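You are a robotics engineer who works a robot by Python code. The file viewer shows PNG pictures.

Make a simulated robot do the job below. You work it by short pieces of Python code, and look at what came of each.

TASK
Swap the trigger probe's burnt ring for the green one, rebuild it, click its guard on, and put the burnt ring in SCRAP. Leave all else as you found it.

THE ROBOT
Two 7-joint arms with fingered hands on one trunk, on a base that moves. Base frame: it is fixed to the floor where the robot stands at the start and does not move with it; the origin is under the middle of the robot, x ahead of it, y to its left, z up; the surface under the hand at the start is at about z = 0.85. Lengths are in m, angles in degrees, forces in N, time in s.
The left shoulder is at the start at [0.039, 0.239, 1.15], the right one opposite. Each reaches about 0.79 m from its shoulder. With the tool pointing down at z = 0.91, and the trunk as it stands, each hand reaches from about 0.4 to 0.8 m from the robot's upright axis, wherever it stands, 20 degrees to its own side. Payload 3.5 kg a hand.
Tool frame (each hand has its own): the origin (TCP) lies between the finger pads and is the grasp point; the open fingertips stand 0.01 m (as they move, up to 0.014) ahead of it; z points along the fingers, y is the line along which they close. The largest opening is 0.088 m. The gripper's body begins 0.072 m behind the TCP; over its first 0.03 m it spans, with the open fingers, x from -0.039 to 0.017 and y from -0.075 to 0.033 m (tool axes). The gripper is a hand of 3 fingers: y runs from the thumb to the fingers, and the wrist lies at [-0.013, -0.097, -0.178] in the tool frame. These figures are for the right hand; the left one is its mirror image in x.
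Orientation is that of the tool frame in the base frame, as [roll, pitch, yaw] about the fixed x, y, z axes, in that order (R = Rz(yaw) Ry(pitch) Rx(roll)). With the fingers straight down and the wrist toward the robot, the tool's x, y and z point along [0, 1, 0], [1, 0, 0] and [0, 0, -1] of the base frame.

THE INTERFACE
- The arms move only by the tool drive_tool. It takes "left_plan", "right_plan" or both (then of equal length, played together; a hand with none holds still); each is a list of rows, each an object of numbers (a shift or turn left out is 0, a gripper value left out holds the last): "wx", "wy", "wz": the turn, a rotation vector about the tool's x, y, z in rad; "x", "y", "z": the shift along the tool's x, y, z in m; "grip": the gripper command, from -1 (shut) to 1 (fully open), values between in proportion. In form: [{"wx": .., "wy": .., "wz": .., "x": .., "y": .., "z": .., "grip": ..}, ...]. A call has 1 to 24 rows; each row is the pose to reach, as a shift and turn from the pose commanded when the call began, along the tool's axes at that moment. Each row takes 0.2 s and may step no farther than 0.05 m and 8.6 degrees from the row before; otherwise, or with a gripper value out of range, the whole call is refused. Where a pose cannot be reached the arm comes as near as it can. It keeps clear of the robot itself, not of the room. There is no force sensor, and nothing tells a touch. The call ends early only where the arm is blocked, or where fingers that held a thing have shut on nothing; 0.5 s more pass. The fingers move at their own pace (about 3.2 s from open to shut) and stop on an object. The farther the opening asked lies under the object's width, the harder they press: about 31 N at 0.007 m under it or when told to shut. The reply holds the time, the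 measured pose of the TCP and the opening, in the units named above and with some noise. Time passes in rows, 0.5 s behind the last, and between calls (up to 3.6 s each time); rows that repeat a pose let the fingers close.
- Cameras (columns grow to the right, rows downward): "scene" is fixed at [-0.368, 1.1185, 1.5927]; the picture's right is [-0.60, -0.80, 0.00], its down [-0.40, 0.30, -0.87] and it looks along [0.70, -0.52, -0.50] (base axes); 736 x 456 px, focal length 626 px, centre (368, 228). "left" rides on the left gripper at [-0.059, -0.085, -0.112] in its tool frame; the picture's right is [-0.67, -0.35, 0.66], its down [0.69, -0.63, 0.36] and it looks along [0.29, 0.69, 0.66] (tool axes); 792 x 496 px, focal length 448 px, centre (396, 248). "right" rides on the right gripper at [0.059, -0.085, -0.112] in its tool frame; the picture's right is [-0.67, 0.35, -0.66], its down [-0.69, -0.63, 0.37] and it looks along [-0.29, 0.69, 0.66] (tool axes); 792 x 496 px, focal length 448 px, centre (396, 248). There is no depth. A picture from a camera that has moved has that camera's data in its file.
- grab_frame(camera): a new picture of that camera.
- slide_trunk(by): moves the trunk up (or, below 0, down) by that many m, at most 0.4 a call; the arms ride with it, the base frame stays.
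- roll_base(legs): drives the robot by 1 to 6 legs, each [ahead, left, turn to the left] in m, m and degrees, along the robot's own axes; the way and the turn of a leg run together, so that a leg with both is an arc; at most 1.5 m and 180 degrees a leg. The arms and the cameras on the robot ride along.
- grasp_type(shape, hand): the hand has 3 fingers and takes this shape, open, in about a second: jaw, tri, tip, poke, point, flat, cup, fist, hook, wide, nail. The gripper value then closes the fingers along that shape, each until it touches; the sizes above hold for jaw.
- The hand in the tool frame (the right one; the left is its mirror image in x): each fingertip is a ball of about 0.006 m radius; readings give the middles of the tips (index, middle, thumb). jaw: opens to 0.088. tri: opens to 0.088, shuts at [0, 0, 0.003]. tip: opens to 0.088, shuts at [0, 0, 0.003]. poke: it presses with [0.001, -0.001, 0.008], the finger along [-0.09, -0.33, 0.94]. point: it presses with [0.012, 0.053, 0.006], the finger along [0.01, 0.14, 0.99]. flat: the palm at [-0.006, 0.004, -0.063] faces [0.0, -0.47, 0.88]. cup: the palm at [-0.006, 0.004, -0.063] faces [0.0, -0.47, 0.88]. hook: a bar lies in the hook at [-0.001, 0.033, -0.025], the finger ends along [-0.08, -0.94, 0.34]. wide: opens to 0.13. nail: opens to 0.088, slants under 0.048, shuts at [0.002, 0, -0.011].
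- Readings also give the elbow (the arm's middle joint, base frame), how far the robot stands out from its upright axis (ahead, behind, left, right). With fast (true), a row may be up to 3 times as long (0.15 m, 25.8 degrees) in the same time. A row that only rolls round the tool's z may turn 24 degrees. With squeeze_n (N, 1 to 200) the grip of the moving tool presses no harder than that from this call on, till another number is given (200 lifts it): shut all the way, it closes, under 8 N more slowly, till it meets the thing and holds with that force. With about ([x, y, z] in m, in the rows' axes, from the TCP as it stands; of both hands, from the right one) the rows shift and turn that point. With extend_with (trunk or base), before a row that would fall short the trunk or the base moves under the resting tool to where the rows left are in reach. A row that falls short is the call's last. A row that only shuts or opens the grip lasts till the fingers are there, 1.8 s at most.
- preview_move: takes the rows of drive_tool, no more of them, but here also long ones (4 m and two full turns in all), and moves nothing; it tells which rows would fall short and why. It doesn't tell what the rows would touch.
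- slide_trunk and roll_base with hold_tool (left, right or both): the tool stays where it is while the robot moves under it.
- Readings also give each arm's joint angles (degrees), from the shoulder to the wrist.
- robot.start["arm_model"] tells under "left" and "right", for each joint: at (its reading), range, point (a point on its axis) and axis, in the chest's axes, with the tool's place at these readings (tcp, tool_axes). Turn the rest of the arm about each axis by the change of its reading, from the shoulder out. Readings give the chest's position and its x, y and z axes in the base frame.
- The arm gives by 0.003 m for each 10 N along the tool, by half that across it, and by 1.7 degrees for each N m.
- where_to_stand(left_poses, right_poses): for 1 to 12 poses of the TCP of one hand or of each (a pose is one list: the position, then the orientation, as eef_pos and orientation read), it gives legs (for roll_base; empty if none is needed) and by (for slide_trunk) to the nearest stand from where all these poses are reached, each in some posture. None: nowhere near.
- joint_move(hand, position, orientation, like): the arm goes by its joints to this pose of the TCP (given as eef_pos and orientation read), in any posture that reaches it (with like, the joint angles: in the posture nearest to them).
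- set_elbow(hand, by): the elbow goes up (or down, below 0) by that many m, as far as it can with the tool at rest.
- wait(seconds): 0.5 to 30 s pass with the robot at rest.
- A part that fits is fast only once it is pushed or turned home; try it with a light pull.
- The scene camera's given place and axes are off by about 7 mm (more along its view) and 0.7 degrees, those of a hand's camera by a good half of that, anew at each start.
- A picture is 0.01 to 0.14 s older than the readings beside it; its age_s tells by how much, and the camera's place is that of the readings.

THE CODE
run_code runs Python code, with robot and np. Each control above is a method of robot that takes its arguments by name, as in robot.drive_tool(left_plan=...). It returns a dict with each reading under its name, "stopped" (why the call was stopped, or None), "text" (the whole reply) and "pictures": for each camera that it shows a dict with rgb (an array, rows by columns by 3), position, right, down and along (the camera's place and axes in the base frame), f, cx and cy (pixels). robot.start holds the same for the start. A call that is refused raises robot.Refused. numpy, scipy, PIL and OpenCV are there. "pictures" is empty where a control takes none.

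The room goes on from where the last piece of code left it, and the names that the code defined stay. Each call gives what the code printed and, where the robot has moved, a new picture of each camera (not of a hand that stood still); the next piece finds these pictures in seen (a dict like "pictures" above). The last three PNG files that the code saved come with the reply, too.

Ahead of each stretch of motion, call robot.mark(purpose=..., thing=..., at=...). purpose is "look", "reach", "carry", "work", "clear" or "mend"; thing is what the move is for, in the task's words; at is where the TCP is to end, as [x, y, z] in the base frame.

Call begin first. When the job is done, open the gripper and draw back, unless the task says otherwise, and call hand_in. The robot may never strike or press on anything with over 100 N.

Request:
begin()

```text
The code runs in /workdir/runs/start0.
clock: 0.0
left_eef_pos: [0.3047, 0.4353, 1.0086]
left_orientation: [179.9, 0.1, 90.1]
left_gripper_width: 0.0878
left_shape: jaw
left_fingertips: [[-0.0048, 0.0493, 0.0016], [0.009, 0.0498, 0.003], [0.0004, -0.0504, 0.0016]]
left_joint angles: [-42.1, 70.7, 60.8, 137.2, 104.1, -82.3, 46.2]
left_elbow: [-0.0607, 0.5203, 1.1157]
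right_eef_pos: [0.458, 0.0927, 1.0876]
right_orientation: [-179.9, 0.0, 90.0]
right_gripper_width: 0.0877
right_shape: jaw
right_fingertips: [[0.0045, 0.0482, 0.0025], [-0.009, 0.0502, 0.0037], [-0.0002, -0.05, 0.0012]]
right_joint angles: [126.5, 27.9, -87.1, 97.0, -127.7, 96.0, -110.9]
right_elbow: [0.3392, -0.2029, 1.3165]
trunk travel left (down, up): [-0.225, 0.23]
robot x, y, heading: [0.0, -0.0005, 0.0]
stands out: [0.522, 0.23, 0.585, 0.293]
chest position: [0.0153, 0.0021, 1.1481]
chest axes: [[0.9899, -0.0003, -0.1418], [0.0, 1.0, -0.0019], [0.1418, 0.0019, 0.9899]]
at 0 s; pictures: scene, right, left
```

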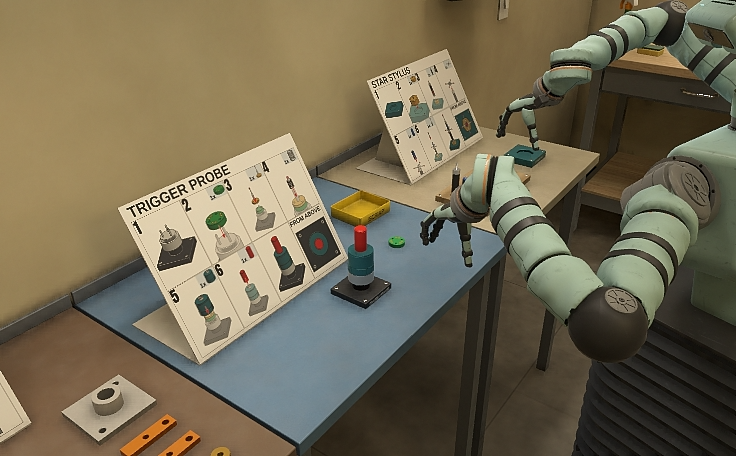

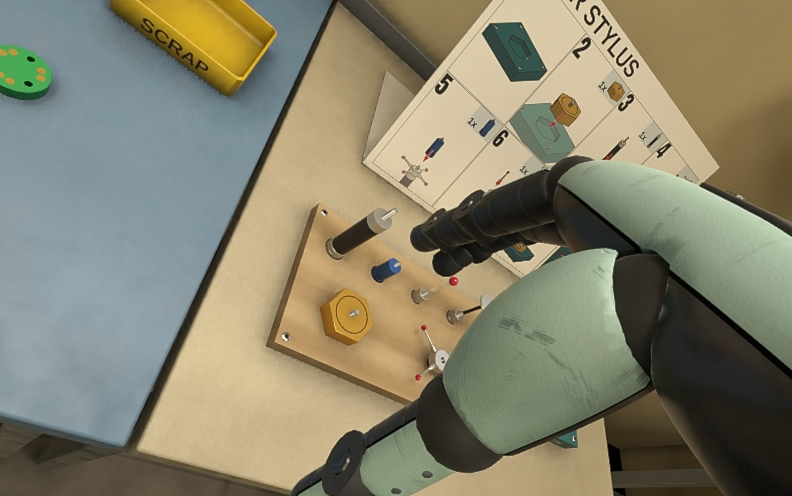

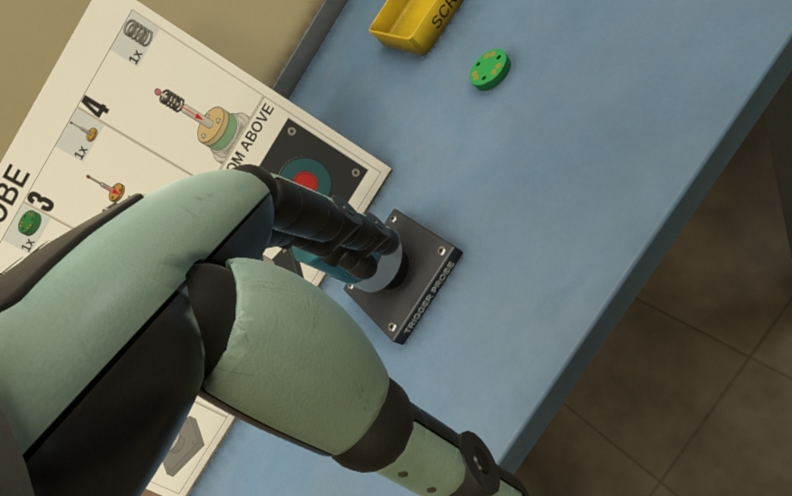

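```python
from PIL import Image
import cv2, os
print(robot.start.keys())
P=robot.start['pictures']
for k,v in P.items():
    print(k,{a:(b if a!='rgb' else b.shape) for a,b in v.items()})
def crop(p,box,s,name):
    im=Image.fromarray(p['rgb'] if isinstance(p,dict) else p).crop(box)
    im=im.resize((int(im.width*s),int(im.height*s)),Image.LANCZOS); im.save(name)
crop(P['scene'],(110,120,360,370),4.5,'a.png')
crop(P['scene'],(310,180,430,320),7,'b.png')
crop(P['left'],(0,0,400,260),3,'c.png')
print(robot.start['arm_model'])
print([m for m in dir(robot) if not m.startswith('_')])
```

```text
dict_keys(['stopped', 'text', 'clock', 'left_eef_pos', 'left_orientation', 'left_gripper_width', 'left_shape', 'left_fingertips', 'left_joint angles', 'left_elbow', 'right_eef_pos', 'right_orientation', 'right_gripper_width', 'right_shape', 'right_fingertips', 'right_joint angles', 'right_elbow', 'trunk travel left (down, up)', 'robot x, y, heading', 'stands out', 'chest position', 'chest axes', 'pictures', 'arm_model'])
scene {'position': array([-0.368 ,  1.1185,  1.5927]), 'right': array([-0.5972, -0.8021,  0.    ]), 'down': array([-0.3993,  0.2973, -0.8672]), 'along': array([ 0.6956, -0.5179, -0.4979]), 'f': 626.4, 'cx': 368.0, 'cy': 228.0, 'age_s': 0.092, 'rgb': (456, 736, 3)}
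right {'position': array([0.3728, 0.1525, 1.1992]), 'right': array([ 0.3509, -0.6694,  0.6548]), 'down': array([-0.6294, -0.6864, -0.3643]), 'along': array([ 0.6933, -0.2843, -0.6621]), 'f': 448.5, 'cx': 396.0, 'cy': 248.0, 'age_s': 0.076, 'rgb': (496, 792, 3)}
left {'position': array([0.22  , 0.3767, 1.1203]), 'right': array([-0.3504, -0.6694, -0.6551]), 'down': array([-0.6288,  0.6865, -0.3652]), 'along': array([ 0.6942,  0.2838, -0.6614]), 'f': 448.5, 'cx': 396.0, 'cy': 248.0, 'age_s': 0.07, 'rgb': (496, 792, 3)}
{'left': {'at': [-42.11, 70.75, 60.76, 137.16, 104.11, -82.27, 46.24], 'range': [[-66.0, 170.0], [-23.0, 147.0], [-147.0, 147.0], [2.0, 144.0], [-164.0, 164.0], [-164.0, 164.0], [-172.0, 172.0]], 'point': [[0.0376, 0.1708, 0.0013], [0.0242, 0.2367, 0.0063], [-0.0118, 0.3179, -0.0102], [-0.0717, 0.52, -0.0388], [0.0166, 0.5139, -0.0018], [0.1834, 0.4436, 0.0692], [0.2224, 0.4437, 0.0304]], 'axis': [[0.0008, -0.9548, -0.2973], [0.7431, 0.1996, -0.6387], [0.3982, -0.899, 0.1823], [0.3856, -0.0163, -0.9225], [-0.8579, 0.3617, -0.365], [-0.7957, -0.5985, -0.0932], [-0.7098, -0.0019, 0.7044]], 'slides': [False, False, False, False, False, False, False], 'tcp': [0.3047, 0.4313, -0.093], 'tool_axes': [[0.0002, 1.0, 0.0028], [0.9897, -0.0006, 0.1429], [0.1429, 0.0028, -0.9897]]}, 'right': {'at': [126.47, 27.95, -87.08, 97.01, -127.72, 96.03, -110.93], 'range': [[-66.0, 170.0], [-23.0, 147.0], [-147.0, 147.0], [2.0, 144.0], [-164.0, 164.0], [-164.0, 164.0], [-172.0, 172.0]], 'point': [[0.0377, -0.1752, 0.0006], [0.0536, -0.2333, 0.0309], [0.1249, -0.2339, 0.0864], [0.2946, -0.2069, 0.2118], [0.3197, -0.1144, 0.2091], [0.3241, 0.0754, 0.167], [0.3631, 0.0755, 0.1282]], 'axis': [[-0.0003, -0.9559, 0.2937], [0.596, -0.236, -0.7675], [0.7888, -0.0067, 0.6146], [-0.6029, 0.1862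, 0.7758], [0.0225, 0.976, -0.2168], [-0.2156, 0.3119, -0.9253], [0.7093, 0.0027, -0.7049]], 'slides': [False, False, False, False, False, False, False], 'tcp': [0.4452, 0.0886, 0.0048], 'tool_axes': [[-0.0008, 1.0, 0.0031], [0.9898, 0.0003, 0.1422], [0.1422, 0.0031, -0.9898]]}}
['Refused', 'start']
at 0 s; pictures: a.png, b.png, c.png
```

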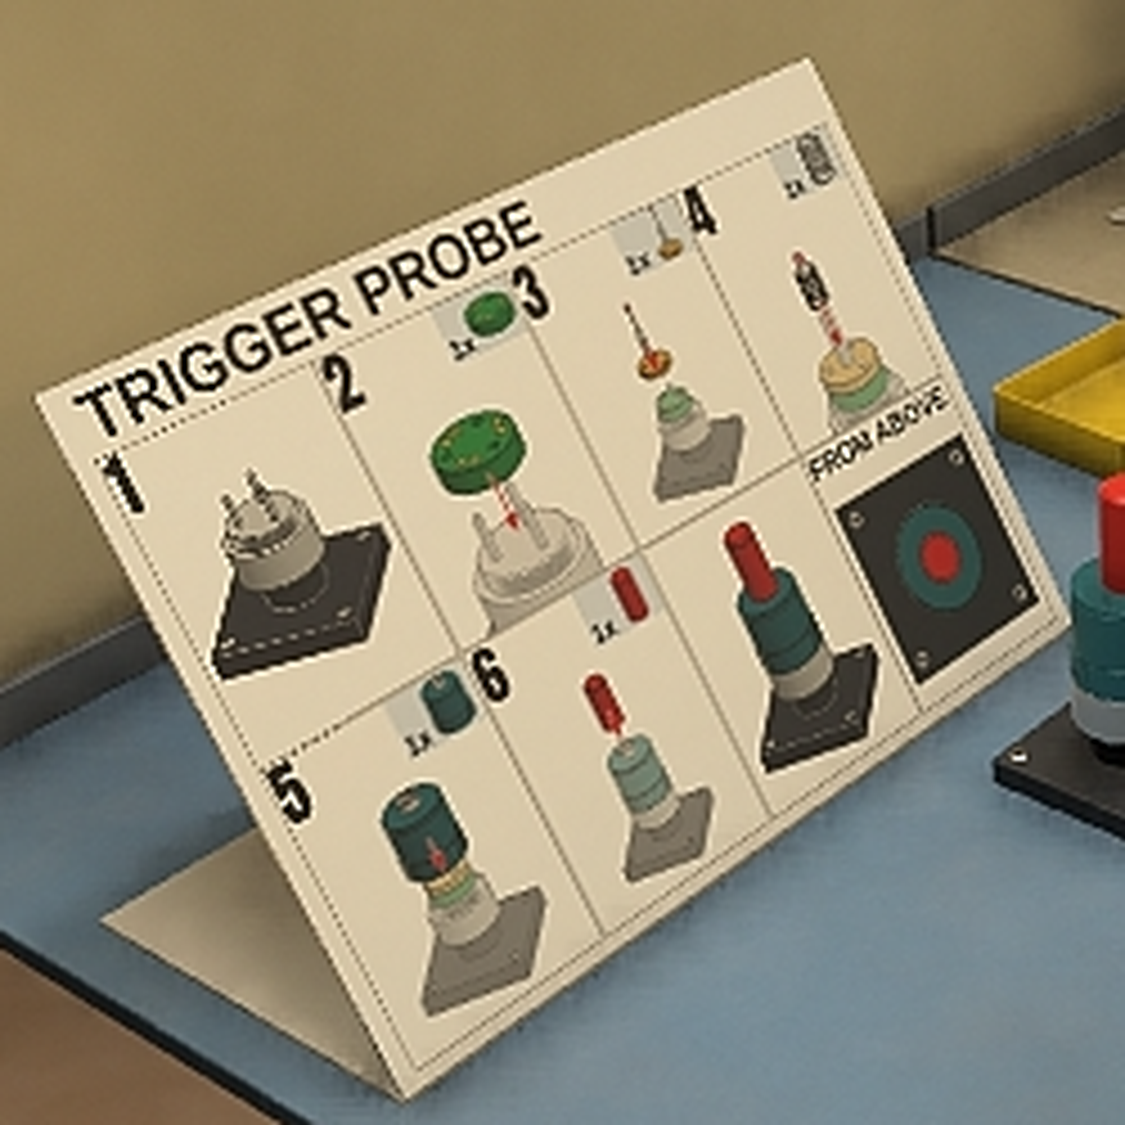

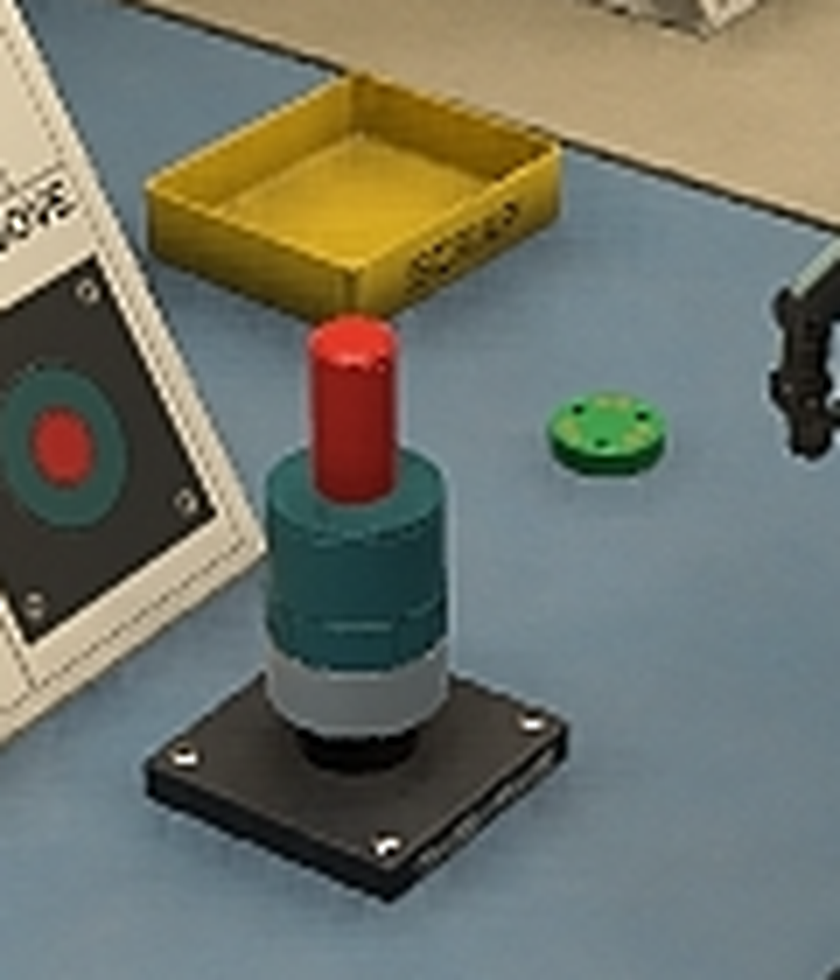

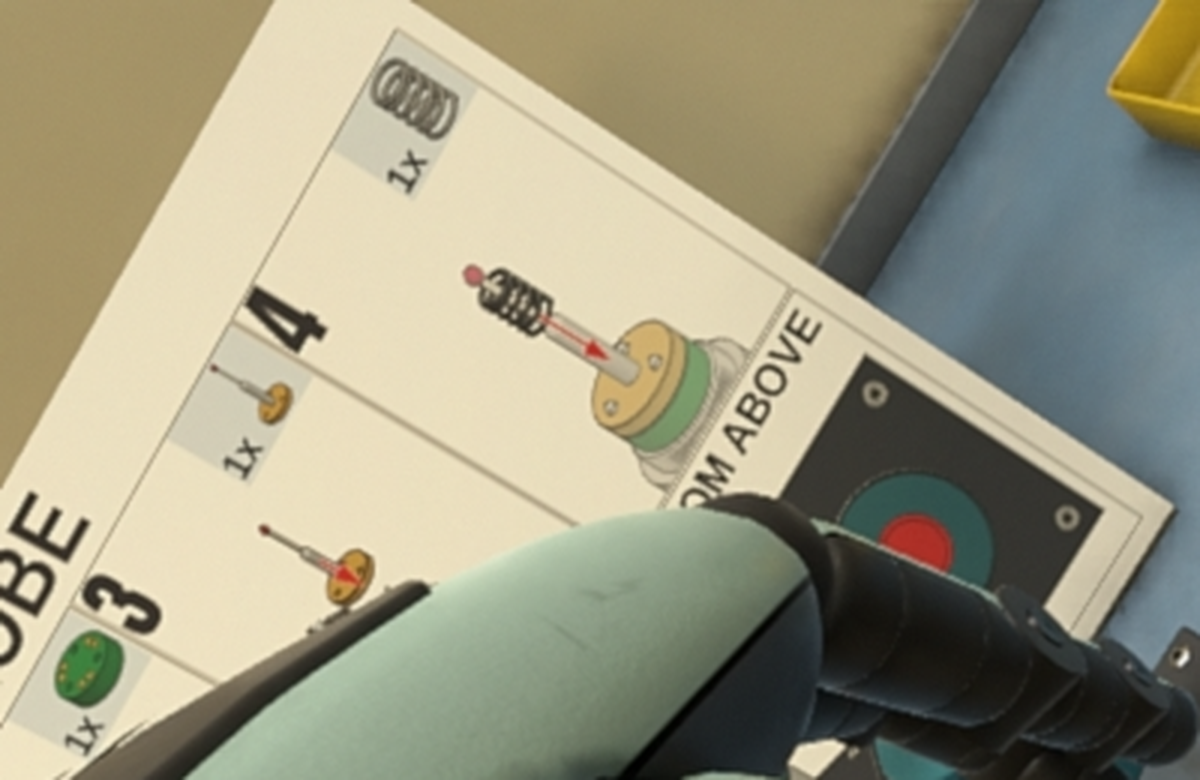

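```python
def avg(cam,n=8):
    ims=[];p=None
    for i in range(n):
        r=robot.grab_frame(camera=cam); p=r['pictures'][cam]; ims.append(p['rgb'].astype(np.float32))
    q=dict(p); q['rgb']=np.clip(np.mean(ims,0),0,255).astype(np.uint8); q['std']=np.std(ims,0).mean()
    return q,r
S,r=avg('scene',10); print(r['text'],S['std'])
L0,r=avg('left',6); R0,r=avg('right',6); print(r['text'])
src=np.float32([[117.5,208],[290,132.5],[347,257],[200,364.5]])
W,H=1600,1130
M=cv2.getPerspectiveTransform(src,np.float32([[0,0],[W,0],[W,H],[0,H]]))
Image.fromarray(cv2.warpPerspective(S['rgb'],M,(W,H),flags=cv2.INTER_CUBIC)).save('a.png')
crop(S,(320,215,410,315),10,'b.png')
crop(L0,(280,20,540,360),4,'c.png')
```

```text
taken 0.7050703
taken
at 0 s; pictures: a.png, b.png, c.png
```

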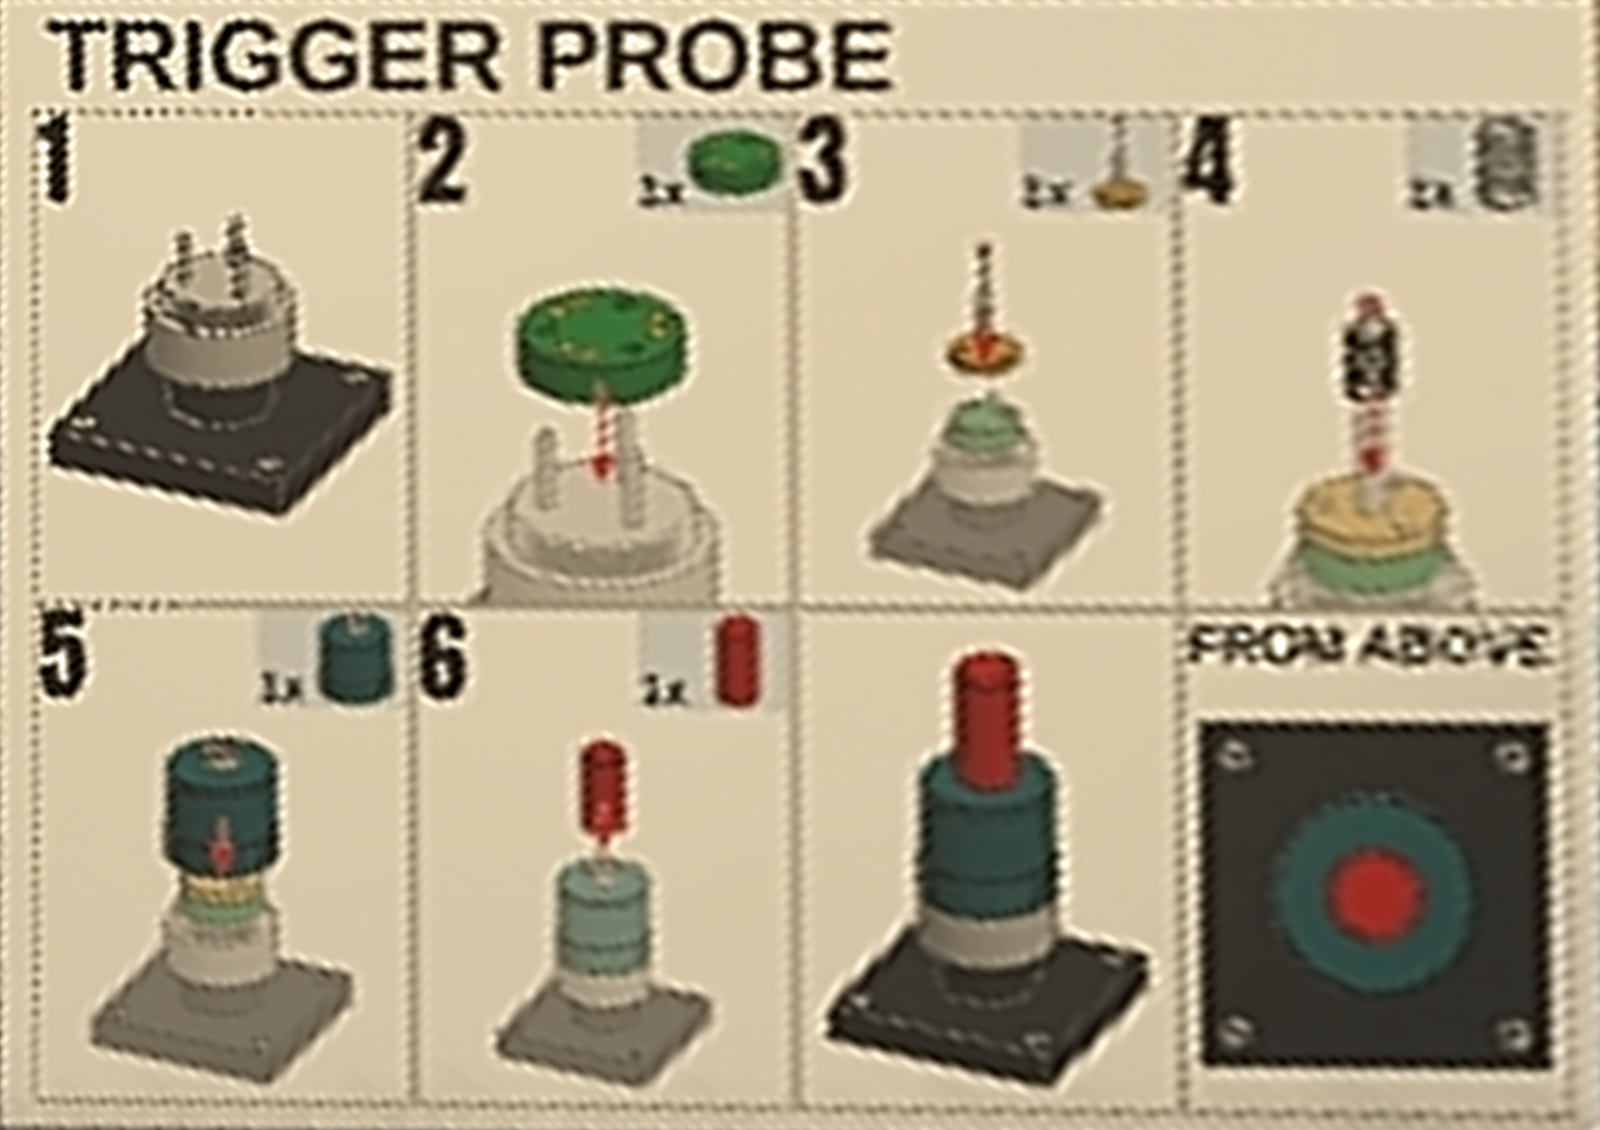

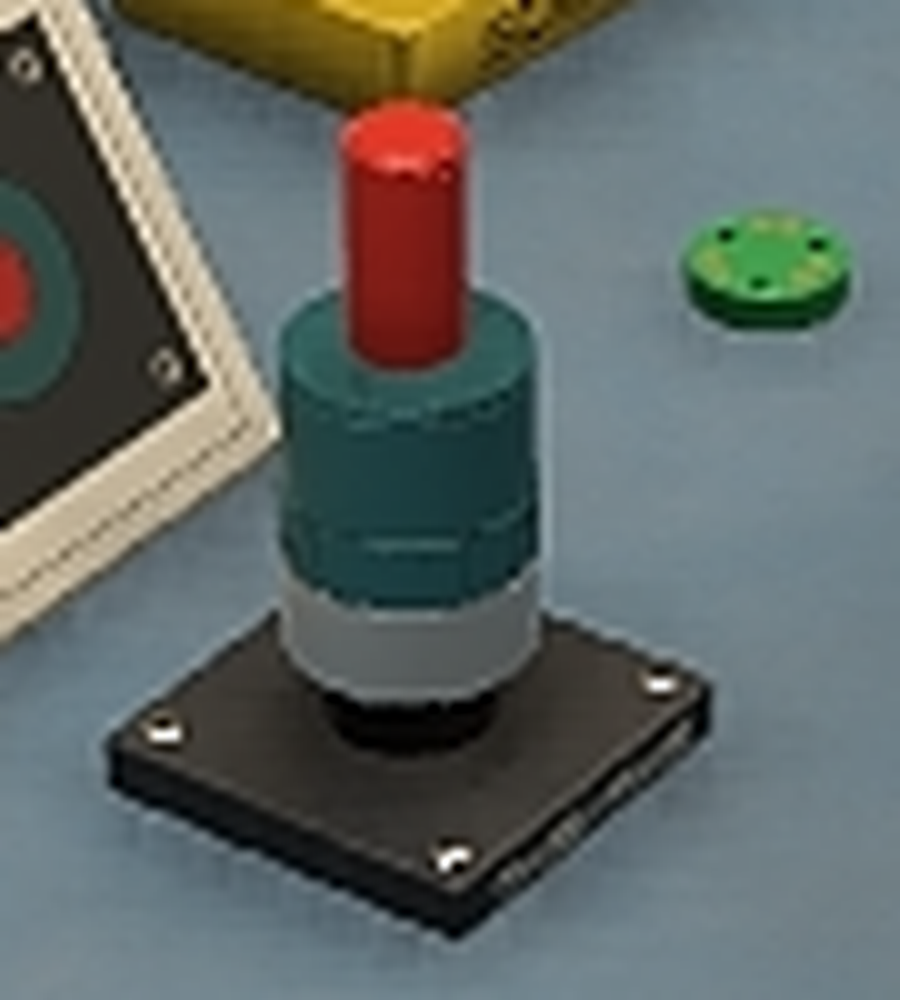

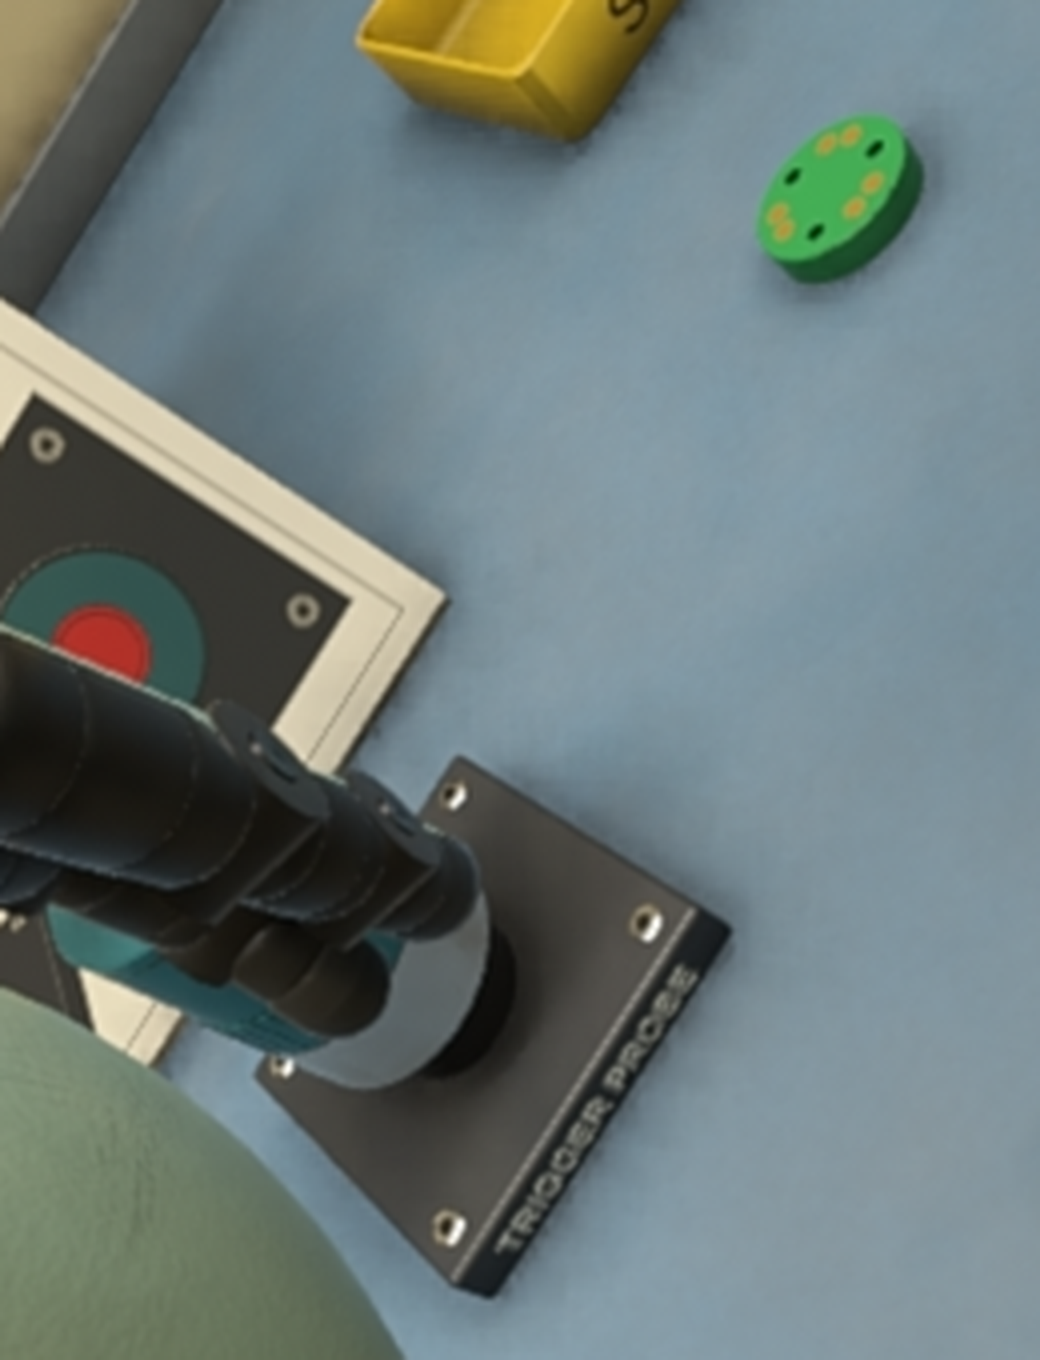

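```python
from scipy.spatial.transform import Rotation as Rot
np.set_printoptions(precision=4,suppress=True,linewidth=150)
def ray(p,u,v):
    d=p['along']+p['right']*(u-p['cx'])/p['f']+p['down']*(v-p['cy'])/p['f']
    return np.array(p['position']),d/np.linalg.norm(d)
def onz(p,u,v,z):
    o,d=ray(p,u,v); return o+d*(z-o[2])/d[2]
def proj(p,X):
    X=np.asarray(X)-p['position']
    z=X@p['along']; return np.stack([p['cx']+p['f']*(X@p['right'])/z,p['cy']+p['f']*(X@p['down'])/z],-1)
def tri(obs):
    A=np.zeros((3,3));b=np.zeros(3);rs=[ray(*o) for o in obs]
    for o,d in rs:
        M=np.eye(3)-np.outer(d,d);A+=M;b+=M@o
    X=np.linalg.solve(A,b)
    return X,[round(float(np.linalg.norm(np.cross(X-o,d))),4) for o,d in rs]
s=lambda x,y:(S,320+x/10,215+y/10)
l=lambda x,y:(L0,280+x/4,20+y/4)
print('screw near-left',tri([s(453,857),l(448,1227)]))
print('screw near-right',tri([s(659,680),l(645,922)]))
print('screw far-left',tri([s(163,730),l(282,1064)]))
print('ring',tri([s(767,255),l(831,189)]))
print('corner bottom',tri([s(458,940),l(492,1298)]))
print('card corner',tri([s(282,432),l(447,597)]))
print('bin corner',tri([s(400,30),l(520,78)]))
for z in (0.85,0.86):
  print(z,[onz(*l(*a),z) for a in [(448,1227),(645,922),(453,794),(282,1064),(831,189)]])
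  print(z,[onz(*s(*a),z) for a in [(453,857),(659,680),(163,730),(767,255)]])
crop(R0,(0,0,300,130),5,'a.png')
```

```text
screw near-left (array([0.4353, 0.5273, 0.8557]), [0.0004, 0.0004])
screw near-right (array([0.4589, 0.4569, 0.8547]), [0.0002, 0.0002])
screw far-left (array([0.5045, 0.5493, 0.8563]), [0.0006, 0.0006])
ring (array([0.5911, 0.3217, 0.845 ]), [0.0005, 0.0005])
corner bottom (array([0.4254, 0.5328, 0.8428]), [0.0006, 0.0006])
card corner (array([0.5958, 0.4557, 0.8449]), [0.0004, 0.0004])
bin corner (array([0.6972, 0.3495, 0.868 ]), [0.0016, 0.0016])
0.85 [array([0.4404, 0.5308, 0.85  ]), array([0.4628, 0.4582, 0.85  ]), array([0.5348, 0.4803, 0.85  ]), array([0.5121, 0.5537, 0.85  ]), array([0.5852, 0.3226, 0.85  ])]
0.85 [array([0.4408, 0.523 , 0.85  ]), array([0.4645, 0.4526, 0.85  ]), array([0.511 , 0.5447, 0.85  ]), array([0.5838, 0.3275, 0.85  ])]
0.86 [array([0.4323, 0.5251, 0.86  ]), array([0.4538, 0.4552, 0.86  ]), array([0.5232, 0.4765, 0.86  ]), array([0.5013, 0.5472, 0.86  ]), array([0.5717, 0.3246, 0.86  ])]
0.86 [array([0.4299, 0.531 , 0.86  ]), array([0.4533, 0.4615, 0.86  ]), array([0.4992, 0.5524, 0.86  ]), array([0.571 , 0.3381, 0.86  ])]
at 0 s; pictures: a.png
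```

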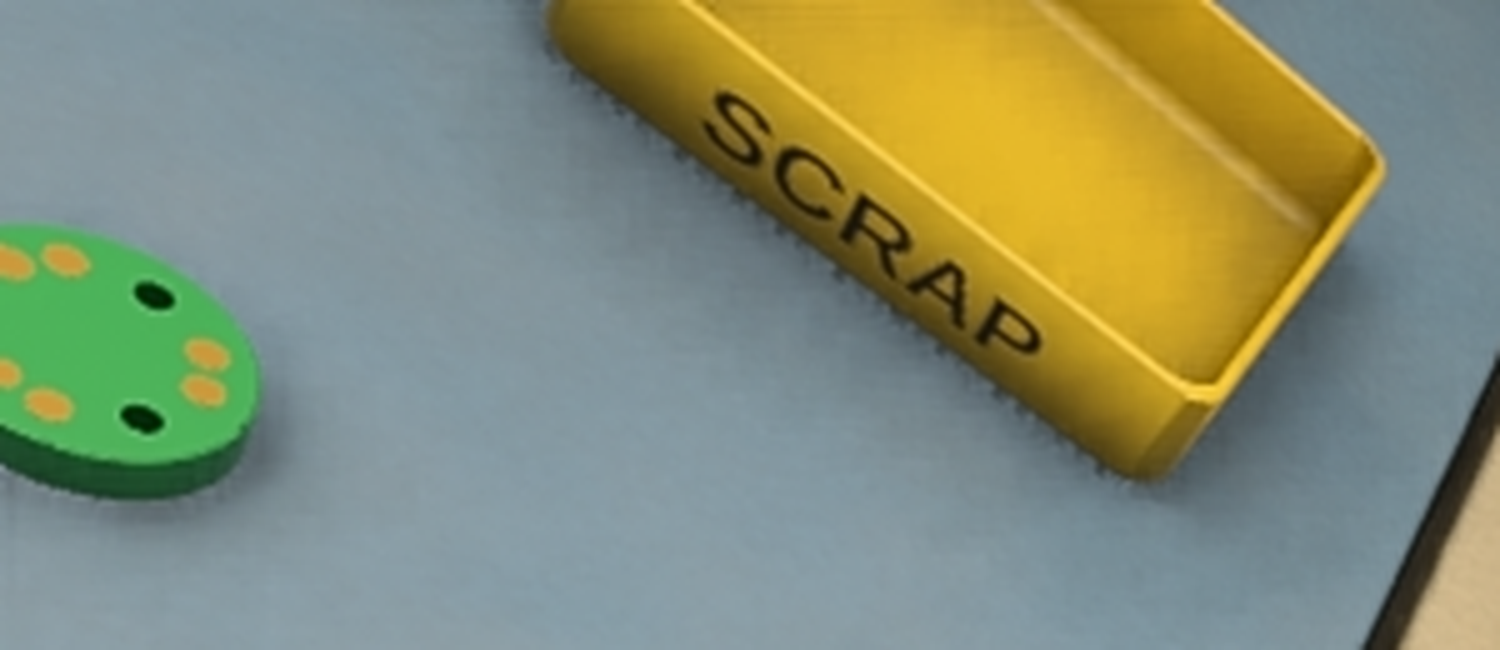

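```python
C=np.array([0.4817,0.5031])
def height_on_axis(p,u,v,c):
    o,d=ray(p,u,v); t=((c-o[:2])@d[:2])/(d[:2]@d[:2]); return o+t*d,t
for n,a in dict(guardtop=(404,137),captop=(408,345),capbot=(410,535),greybot=(412,630),plate=(412,703)).items():
    print(n,height_on_axis(*s(*a),C))
for n,w,t in [('guard',122,1.2),('cap',254,1.235),('neck',175,1.28),('ring',166,1.455)]: print(n,w/10/626.4*t)
zt=0.845
for n,a in dict(fl=(302,446),fr=(505,248),bl=(76,306),br=(317,177),cardL=(200,364),cardR=(347,257),tanfr=(598,155)).items(): print(n,onz(S,*a,zt))
for a in [(310+148/7,180+188/7),(310+355/7,180+72/7),(310+560/7,180+145/7),(310+352/7,180+270/7)]: print('bin',onz(S,*a,0.872))
print('card top right',tri([(S,290,132.5),(L0,104,-20)]))
print('table corner R cam',onz(R0,128,446,zt))
def ori(yaw): return [180,0,90+yaw]
r=robot.where_to_stand(left_poses=[[0.482,0.503,0.93]+ori(10),[0.482,0.503,1.06]+ori(10),[0.38,0.64,0.88]+ori(30)],
   right_poses=[[0.482,0.503,0.90]+ori(55),[0.482,0.503,1.0]+ori(55),[0.59,0.32,0.855]+ori(40),[0.755,0.30,0.89]+ori(30)])
print(r['text'])
```

```text
guardtop (array([0.4822, 0.5038, 0.9889]), np.float64(1.210511060100734))
captop (array([0.4819, 0.5034, 0.9416]), np.float64(1.2347759629485013))
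capbot (array([0.4818, 0.5033, 0.8968]), np.float64(1.2589872457807576))
greybot (array([0.4817, 0.5031, 0.8737]), np.float64(1.271860287288856))
plate (array([0.4817, 0.5031, 0.8557]), np.float64(1.2821089996806725))
guard 0.023371647509578545
cap 0.05007822477650064
neck 0.035759897828863345
ring 0.038558429118773954
fl [0.2113 0.81   0.845 ]
fr [0.4176 0.1457 0.845 ]
bl [0.7726 0.9865 0.845 ]
br [0.9912 0.2842 0.845 ]
cardL [0.47   0.8589 0.845 ]
cardR [0.6008 0.4553 0.845 ]
tanfr [ 0.6171 -0.4775  0.845 ]
bin [0.7765 0.3792 0.872 ]
bin [0.8069 0.2672 0.872 ]
bin [0.7159 0.2429 0.872 ]
bin [0.6858 0.3567 0.872 ]
card top right (array([0.7357, 0.5015, 1.1104]), [0.0037, 0.0037])
table corner R cam [0.4328 0.0979 0.845 ]
legs: [[0.15, 0.225, 0.0], [0.0, 0.0, 15.0]]
by: 0.0
at 0 s; pictures: scene
```

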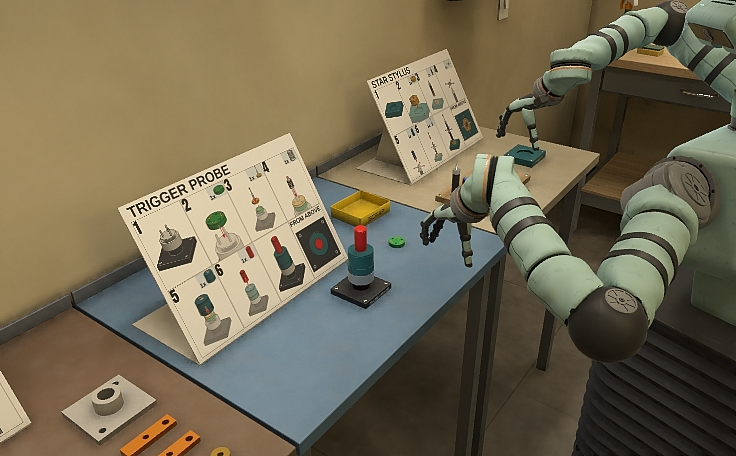

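```python
from scipy.optimize import least_squares
AM=robot.start['arm_model']
def fk(hand,q):
    m=AM[hand]; R=np.eye(3); t=np.zeros(3); pts=[]
    for i in range(7):
        p=np.array(m['point'][i]); a=np.array(m['axis'][i]); a=a/np.linalg.norm(a)
        pts.append(R@p+t)
        th=np.radians(q[i]-m['at'][i]); K=np.array([[0,-a[2],a[1]],[a[2],0,-a[0]],[-a[1],a[0],0]])
        Ri=np.eye(3)+np.sin(th)*K+(1-np.cos(th))*K@K
        t=R@(p-Ri@p)+t; R=R@Ri
    return R@np.array(m['tcp'])+t, R@np.array(m['tool_axes']).T, np.array(pts)
ch0=np.array(robot.start['chest position']); CA0=np.array(robot.start['chest axes']).T
def Rz(a): return Rot.from_euler('z',a,degrees=True).as_matrix()
def Rdown(yaw): return Rot.from_euler('xyz',ori(yaw),degrees=True).as_matrix()
def chest(st): return Rz(st[2])@ch0+np.array([st[0],st[1],0]), Rz(st[2])@CA0
def ik(hand,pos,R,ch,q0,w=0.0002):
    c,A=ch; pl=A.T@(np.array(pos)-c); Rl=A.T@R
    rg=np.array(AM[hand]['range']); q0=np.clip(q0,rg[:,0]+3.1,rg[:,1]-3.1)
    def f(q):
        p,Rr,_=fk(hand,q); return np.r_[(p-pl)*10,Rot.from_matrix(Rl.T@Rr).as_rotvec()*2,(q-q0)*w]
    r=least_squares(f,q0,bounds=(rg[:,0]+3,rg[:,1]-3),max_nfev=60)
    return r.x,np.linalg.norm(r.fun[:6])/10,(A@fk(hand,r.x)[2].T).T+c
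for h in('left','right'):
    p,R,_=fk(h,robot.start[h+'_joint angles']); print(CA0@p+ch0)
for st in [(0.05,0.25,25),(0.08,0.25,20)]:
    print(st)
    for h,pts in dict(left=[((0.482,0.503,1.06),0),((0.482,0.503,0.93),0),((0.482,0.503,0.93),-30),((0.482,0.503,0.93),25),((0.39,0.63,0.88),0)],
                  right=[((0.482,0.503,1.0),45),((0.482,0.503,0.9),15),((0.482,0.503,0.9),45),((0.482,0.503,0.9),80),((0.59,0.32,0.855),0),((0.59,0.32,0.855),40),((0.59,0.32,0.855),70),((0.74,0.31,0.87),20)]).items():
        q=np.array(robot.start[h+'_joint angles'])
        for p,y in pts:
            q2,e,J=ik(h,p,Rdown(y),chest(st),q); print(h,p,y,np.round(q2),round(e,4),J[3])
```

```text
[0.3036 0.4332 1.0122]
[0.4565 0.0909 1.0895]
(0.05, 0.25, 25)
left (0.482, 0.503, 1.06) 0 [-63. 144.  84. 117.  90. -48.  71.] 0.0674 [0.0868 0.7356 1.2812]
left (0.482, 0.503, 0.93) 0 [  48.   19.  -26.  112.   67. -121.   67.] 0.0001 [0.1828 0.6295 0.9384]
left (0.482, 0.503, 0.93) -30 [  49.   23.  -23.  106.   84. -110.   33.] 0.0002 [0.1802 0.6496 0.9504]
left (0.482, 0.503, 0.93) 25 [-63. 144.  67. 125.  63. -46. 112.] 0.1217 [0.0863 0.7394 1.2736]
left (0.39, 0.63, 0.88) 0 [  26.   36.  -12.  122.   72. -105.   46.] 0.0 [0.0463 0.69   0.9184]
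right (0.482, 0.503, 1.0) 45 [ 111.   37.  -90.  103. -134.   74. -120.] 0.0 [0.4941 0.1566 1.2492]
right (0.482, 0.503, 0.9) 15 [ 107.   22. -100.   94. -146.   90.  -92.] 0.0 [0.4767 0.2205 1.201 ]
right (0.482, 0.503, 0.9) 45 [ 102.   31.  -97.  101. -147.   69. -111.] 0.0 [0.5003 0.1726 1.1895]
right (0.482, 0.503, 0.9) 80 [  96.   37.  -93.   97. -122.   44. -154.] 0.0 [0.5118 0.1367 1.1735]
right (0.59, 0.32, 0.855) 0 [  95.   51. -105.  109. -157.   86.  -86.] 0.0 [0.5188 0.0641 1.1835]
right (0.59, 0.32, 0.855) 40 [  89.   62. -101.  112. -153.   53. -113.] 0.0 [ 0.5111 -0.0006  1.1761]
right (0.59, 0.32, 0.855) 70 [  91.   65. -105.  105. -116.   26. -158.] 0.0 [ 0.5078 -0.0107  1.1859]
right (0.74, 0.31, 0.87) 20 [  89.   54.  -96.   79. -133.   52. -126.] 0.0 [0.5182 0.0388 1.1623]
(0.08, 0.25, 20)
left (0.482, 0.503, 1.06) 0 [-63. 144.  86. 119.  95. -62.  79.] 0.021 [0.1588 0.7301 1.2822]
left (0.482, 0.503, 0.93) 0 [-63. 144.  63. 125.  61. -39.  94.] 0.0588 [0.1585 0.7353 1.2719]
left (0.482, 0.503, 0.93) -30 [  41.   28.  -18.  118.   87. -115.   39.] 0.0 [0.1986 0.6624 0.9341]
left (0.482, 0.503, 0.93) 25 [-63. 144.  66. 128.  67. -55. 119.] 0.0783 [0.1587 0.7347 1.273 ]
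left (0.39, 0.63, 0.88) 0 [  14.   44.   -5.  131.   74. -102.   49.] 0.0 [0.0447 0.7087 0.9293]
right (0.482, 0.503, 1.0) 45 [ 113.   29.  -89.  102. -135.   75. -119.] 0.0 [0.5021 0.1591 1.2498]
right (0.482, 0.503, 0.9) 15 [ 109.   14.  -98.   92. -145.   90.  -92.] 0.0 [0.4813 0.2217 1.2002]
right (0.482, 0.503, 0.9) 45 [ 104.   23.  -96.   99. -147.   70. -110.] 0.0 [0.5078 0.1745 1.1885]
right (0.482, 0.503, 0.9) 80 [  98.   30.  -92.   96. -124.   45. -152.] 0.0 [0.5218 0.1376 1.1719]
right (0.59, 0.32, 0.855) 0 [  97.   43. -105.  110. -157.   89.  -85.] 0.0 [0.5324 0.0649 1.1818]
right (0.59, 0.32, 0.855) 40 [  91.   55. -101.  113. -155.   57. -112.] 0.0 [ 0.5273 -0.0038  1.171 ]
right (0.59, 0.32, 0.855) 70 [  94.   58. -105.  106. -123.   28. -151.] 0.0 [ 0.524  -0.0145  1.1857]
right (0.74, 0.31, 0.87) 20 [  91.   49.  -97.   81. -136.   54. -123.] 0.0 [0.5323 0.0306 1.1616]
at 0 s; pictures: none, as the robot has not moved
```

```python
def trace(h,st,way,q=None,start=None):
    rg=np.array(AM[h]['range']); mid=rg.mean(1)
    q=np.array(robot.start[h+'_joint angles']) if q is None else q
    p0=Rz(st[2])@np.array(robot.start[h+'_eef_pos'])+[st[0],st[1],0]; y0=st[2]
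    for p,y in way:
        p=np.array(p); n=int(max(np.linalg.norm(p-p0)/0.03,abs(y-y0)/8))+1; em=0
        for k in range(1,n+1):
            pull=np.clip(rg[:,0]+30-q,0,None)-np.clip(q-rg[:,1]+30,0,None)
            q,e,J=ik(h,p0+(p-p0)*k/n,Rdown(y0+(y-y0)*k/n),chest(st),q+0.05*(mid-q)+0.5*pull); em=max(em,e)
        print(' ',h,p,y,np.round(q),round(em,4),J[3]); p0=p;y0=y
for st in [(0.0,0.2,20),(0.02,0.22,25),(0.0,0.18,32)]:
    print(st, [Rz(st[2])@np.array(robot.start[h+'_eef_pos'])+[st[0],st[1],0] for h in('left','right')])
    trace('left',st,[((0.482,0.503,1.04),5),((0.482,0.503,0.93),5),((0.39,0.63,0.88),15),((0.42,0.62,1.0),5)])
    trace('right',st,[((0.482,0.503,1.0),45),((0.482,0.503,0.9),45),((0.59,0.32,0.855),30),((0.74,0.31,0.87),20)])
```

```text
(0.0, 0.2, 20) [array([0.1374, 0.7133, 1.0086]), array([0.3987, 0.4438, 1.0876])]
  left [0.482 0.503 1.04 ] 5 [-63. 144.  77. 108.  90. -47.  71.] 0.0552 [0.0792 0.682  1.278 ]
  left [0.482 0.503 0.93 ] 5 [-63. 144.  61. 113.  64. -31.  85.] 0.0902 [0.0782 0.6858 1.2712]
  left [0.39 0.63 0.88] 15 [-63. 144.  44. 110.  52. -30.  99.] 0.0762 [0.075  0.6901 1.2648]
  left [0.42 0.62 1.  ] 5 [-51. 144.  49. 102. 101. -34.  51.] 0.0094 [0.0678 0.6751 1.301 ]
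  right [0.482 0.503 1.   ] 45 [ 115.   21.  -96.   75. -118.   61. -133.] 0.0 [0.4062 0.1468 1.2454]
  right [0.482 0.503 0.9  ] 45 [ 109.   15. -105.   73. -123.   50. -121.] 0.0 [0.4048 0.1663 1.2002]
  right [0.59  0.32  0.855] 30 [ 105.   39. -118.   88. -135.   42. -102.] 0.0 [0.4473 0.0431 1.2088]
  right [0.74 0.31 0.87] 20 [  94.   26. -107.   35.  -96.   43. -153.] 0.0 [0.4383 0.096  1.1361]
(0.02, 0.22, 25) [array([0.1122, 0.7433, 1.0086]), array([0.3959, 0.4976, 1.0876])]
  left [0.482 0.503 1.04 ] 5 [-63. 144.  79. 114.  85. -43.  73.] 0.0809 [0.0569 0.7066 1.2789]
  left [0.482 0.503 0.93 ] 5 [-63. 144.  64. 118.  61. -31.  87.] 0.1158 [0.056  0.7101 1.2723]
  left [0.39 0.63 0.88] 15 [-63. 144.  49. 115.  51. -31.  99.] 0.1012 [0.0531 0.7138 1.2662]
  left [0.42 0.62 1.  ] 5 [-63. 144.  68. 105.  94. -43.  57.] 0.0308 [0.0564 0.709  1.2742]
  right [0.482 0.503 1.   ] 45 [ 116.   32.  -98.   91. -124.   63. -122.] 0.0 [0.4493 0.153  1.2647]
  right [0.482 0.503 0.9  ] 45 [ 109.   26. -107.   89. -133.   55. -109.] 0.0 [0.4513 0.1766 1.2183]
  right [0.59  0.32  0.855] 30 [ 104.   51. -118.  102. -147.   48.  -94.] 0.0 [0.4844 0.0426 1.2178]
  right [0.74 0.31 0.87] 20 [  98.   43. -115.   63. -110.   39. -127.] 0.0 [0.4869 0.0735 1.1827]
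(0.0, 0.18, 32) [array([0.0277, 0.7106, 1.0086]), array([0.3393, 0.5013, 1.0876])]
  left [0.482 0.503 1.04 ] 5 [-63. 144.  77. 111.  82. -33.  64.] 0.1275 [-0.0227  0.6678  1.2783]
  left [0.482 0.503 0.93 ] 5 [-63. 144.  65. 116.  59. -24.  80.] 0.1624 [-0.0239  0.6706  1.2728]
  left [0.39 0.63 0.88] 15 [-63. 144.  52. 110.  54. -22.  86.] 0.1484 [-0.0265  0.6735  1.2673]
  left [0.42 0.62 1.  ] 5 [-63. 144.  67. 102.  94. -30.  44.] 0.0828 [-0.0235  0.67    1.2738]
  right [0.482 0.503 1.   ] 45 [ 115.   35. -100.   86. -122.   63. -124.] 0.0 [0.4427 0.1518 1.2625]
  right [0.482 0.503 0.9  ] 45 [ 108.   29. -108.   84. -130.   54. -110.] 0.0 [0.4438 0.1741 1.2152]
  right [0.59  0.32  0.855] 30 [ 103.   54. -119.   99. -145.   48.  -95.] 0.0 [0.4848 0.041  1.216 ]
  right [0.74 0.31 0.87] 20 [  96.   47. -114.   60. -109.   40. -129.] 0.0 [0.4859 0.0704 1.1768]
at 0 s; pictures: none, as the robot has not moved
```

```python
rng=np.random.default_rng(0)
def allik(h,p,R,ch,n=40):
    rg=np.array(AM[h]['range']); out=[]
    for i in range(n):
        q,e,J=ik(h,p,R,ch,rng.uniform(rg[:,0]+10,rg[:,1]-10))
        if e<0.001: out.append((np.min(np.minimum(q-rg[:,0],rg[:,1]-q)),q,J))
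    return sorted(out,key=lambda a:-a[0])
st=(0.02,0.21,22)
for m,q,J in allik('left',(0.482,0.503,1.0),Rdown(5),chest(st),50): print(round(m),np.round(q),J[3],J[5])
r=robot.preview_move(left_plan=[dict(x=-0.2,y=0.1,z=-0.04),dict(x=-0.33,y=0.23,z=-0.04,wz=0.28)]); print(r['text'])
```

```text
36 [  59.   30.  -24.  108.   81. -125.   78.] [0.1933 0.6352 1.0055] [0.3844 0.5072 1.1778]
35 [ 77.  52. -54. 109.  85. -94.  82.] [0.1775 0.6996 1.1253] [0.3844 0.5072 1.1778]
35 [ 84.  56. -64. 109.  85. -86.  83.] [0.1752 0.7034 1.16  ] [0.3844 0.5072 1.1778]
35 [ 120.   57. -111.  109.   85.  -51.   86.] [0.1756 0.6637 1.2982] [0.3843 0.5072 1.1778]
35 [ 88.  57. -69. 109.  85. -82.  83.] [0.1744 0.7034 1.1758] [0.3844 0.5072 1.1778]
35 [ 91.  58. -73. 109.  85. -79.  83.] [0.1739 0.7027 1.1876] [0.3843 0.5072 1.1778]
34 [104.  60. -90. 110.  85. -67.  85.] [0.1733 0.6923 1.2391] [0.3844 0.5072 1.1778]
25 [  92.   58.  -74.  110. -139.   78. -141.] [0.1738 0.7023 1.192 ] [0.3843 0.5072 1.1778]
25 [ 128.   54. -122.  109. -118.   42. -115.] [0.1782 0.6415 1.3264] [0.3843 0.5073 1.1777]
24 [  54.   15.  -11.  108.   76. -140.   73.] [0.2046 0.5712 0.963 ] [0.3844 0.5072 1.1779]
23 [  54.   13.  -10.  108.   75. -141.   72.] [0.2057 0.5643 0.9601] [0.3844 0.5072 1.1778]
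21 [ 131.   52. -126.  109.   84.  -38.   88.] [0.1797 0.63   1.3379] [0.3844 0.5072 1.1778]
20 [ 54.  13.  -9. 108. 144. 142. 141.] [0.2062 0.5611 0.9589] [0.3843 0.5071 1.1778]
19 [ 132.   51. -128.  109. -115.   37. -111.] [0.1801 0.6264 1.3411] [0.3843 0.5073 1.1778]
19 [  53.    8.   -6.  108.   72. -145.   69.] [0.2094 0.5402 0.9523] [0.3844 0.5072 1.1779]
16 [  53.   -1.    1.  108.   64. -148.   61.] [0.2157 0.4955 0.9455] [0.3844 0.5072 1.1778]
15 [  79.   53.  -57.  109. -149.   92. -152.] [0.1767 0.7012 1.1347] [0.3843 0.5072 1.1777]
14 [ 136.   49. -133.  109. -113.   32. -107.] [0.1823 0.61   1.3545] [0.3843 0.5073 1.1778]
12 [  54.  -11.   10.  108.   52. -147.   49.] [0.2217 0.4471 0.9486] [0.3844 0.5072 1.1777]
12 [ 137.   47. -135.  109. -112.   30. -105.] [0.1834 0.6017 1.3605] [0.3842 0.5073 1.1778]
3 [  70.   47.  -44.  109. -161.  104. -164.] [0.1813 0.688  1.0846] [0.3843 0.5072 1.1778]
3 [  56.  -20.   18.  108.   39. -143.   36.] [0.2264 0.4057 0.9604] [0.3844 0.5073 1.1778]
3 [ 143.   41. -144.  108.   80.  -20.   93.] [0.1884 0.5679 1.379 ] [0.3845 0.5072 1.1779]
3 [ 56. -20.  18. 108. 106. 143. 104.] [0.2263 0.4056 0.9603] [0.3844 0.5072 1.1778]
3 [ 56. -20.  18. 108. 106. 143. 104.] [0.2264 0.4056 0.9604] [0.3844 0.5072 1.1779]
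3 [  56.  -20.   18.  108.   39. -143.   36.] [0.2264 0.4057 0.9604] [0.3844 0.5072 1.1778]
3 [ 143.   41. -144.  108. -110.   20.  -97.] [0.1883 0.5679 1.379 ] [0.3842 0.5072 1.1777]
left hand would fall short: row 2 (row 2: the arm would meet the other arm; short by 0.118 m and 10.0 degrees; another posture of the arm reaches the last pose; with extend_with the robot looks for a place from which the rows are in reach)
left fingertips at the last pose, as now bent (base frame): [[0.579, 0.086, 1.049], [0.584, 0.099, 1.048], [0.486, 0.118, 1.05]]
at 0 s; pictures: scene
```

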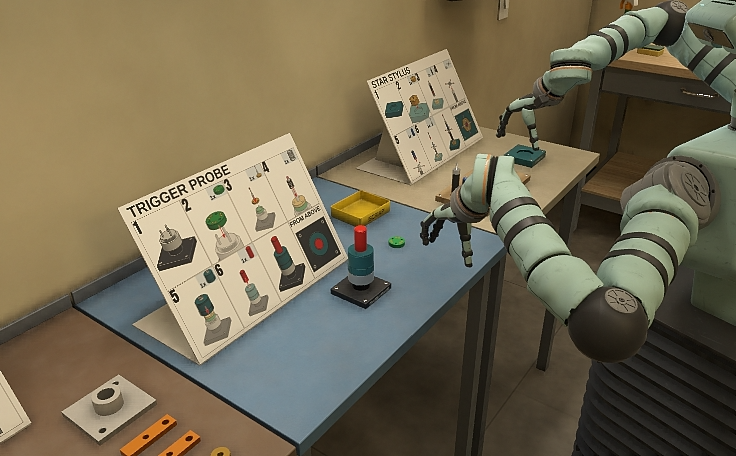

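```python
LOG=[]   # (tag, readings, pictures)
def keep(tag,r,cams=('scene','left','right'),n=4):
    pics={c:avg(c,n)[0] for c in cams}
    rd={k:v for k,v in r.items() if k not in('pictures','arm_model')}
    LOG.append((tag,rd,pics)); V[tag]=pics; RD[tag]=rd; return pics
V={'start':dict(scene=S,left=L0,right=R0)}; RD={'start':{k:v for k,v in robot.start.items() if k!='pictures'}}
robot.mark(purpose='reach',thing="trigger probe's guard",at=[0.41,0.468,1.088])
r=robot.roll_base(legs=[[0.06,0.2035,22]]); print(r['text']); keep('stand',r)
```

```text
clock: 2.3
left_eef_pos: [0.1312, 0.7337, 1.0101]
left_orientation: [-179.8, 0.1, 112.6]
left_gripper_width: 0.0878
left_shape: jaw
left_fingertips: [[-0.0048, 0.0493, 0.0016], [0.009, 0.0498, 0.003], [0.0004, -0.0504, 0.0016]]
left_joint angles: [-42.2, 70.8, 60.9, 137.1, 104.3, -82.3, 46.3]
left_elbow: [-0.2416, 0.673, 1.1196]
right_eef_pos: [0.4039, 0.4754, 1.0866]
right_orientation: [-179.8, 0.1, 112.6]
right_gripper_width: 0.0877
right_shape: jaw
right_fingertips: [[0.0045, 0.0482, 0.0025], [-0.009, 0.0502, 0.0037], [-0.0002, -0.05, 0.0012]]
right_joint angles: [126.5, 28.1, -87.1, 97.1, -127.7, 96.1, -110.9]
right_elbow: [0.4048, 0.1573, 1.3161]
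trunk travel left (down, up): [-0.225, 0.23]
robot x, y, heading: [0.017, 0.2157, 22.7]
stands out: [0.522, 0.244, 0.585, 0.293]
chest position: [0.0282, 0.2216, 1.1475]
chest axes: [[0.914, 0.3803, -0.1417], [-0.3844, 0.9232, -0.0023], [0.13, 0.0565, 0.9899]]
at 2 s; pictures: scene, right, left
```

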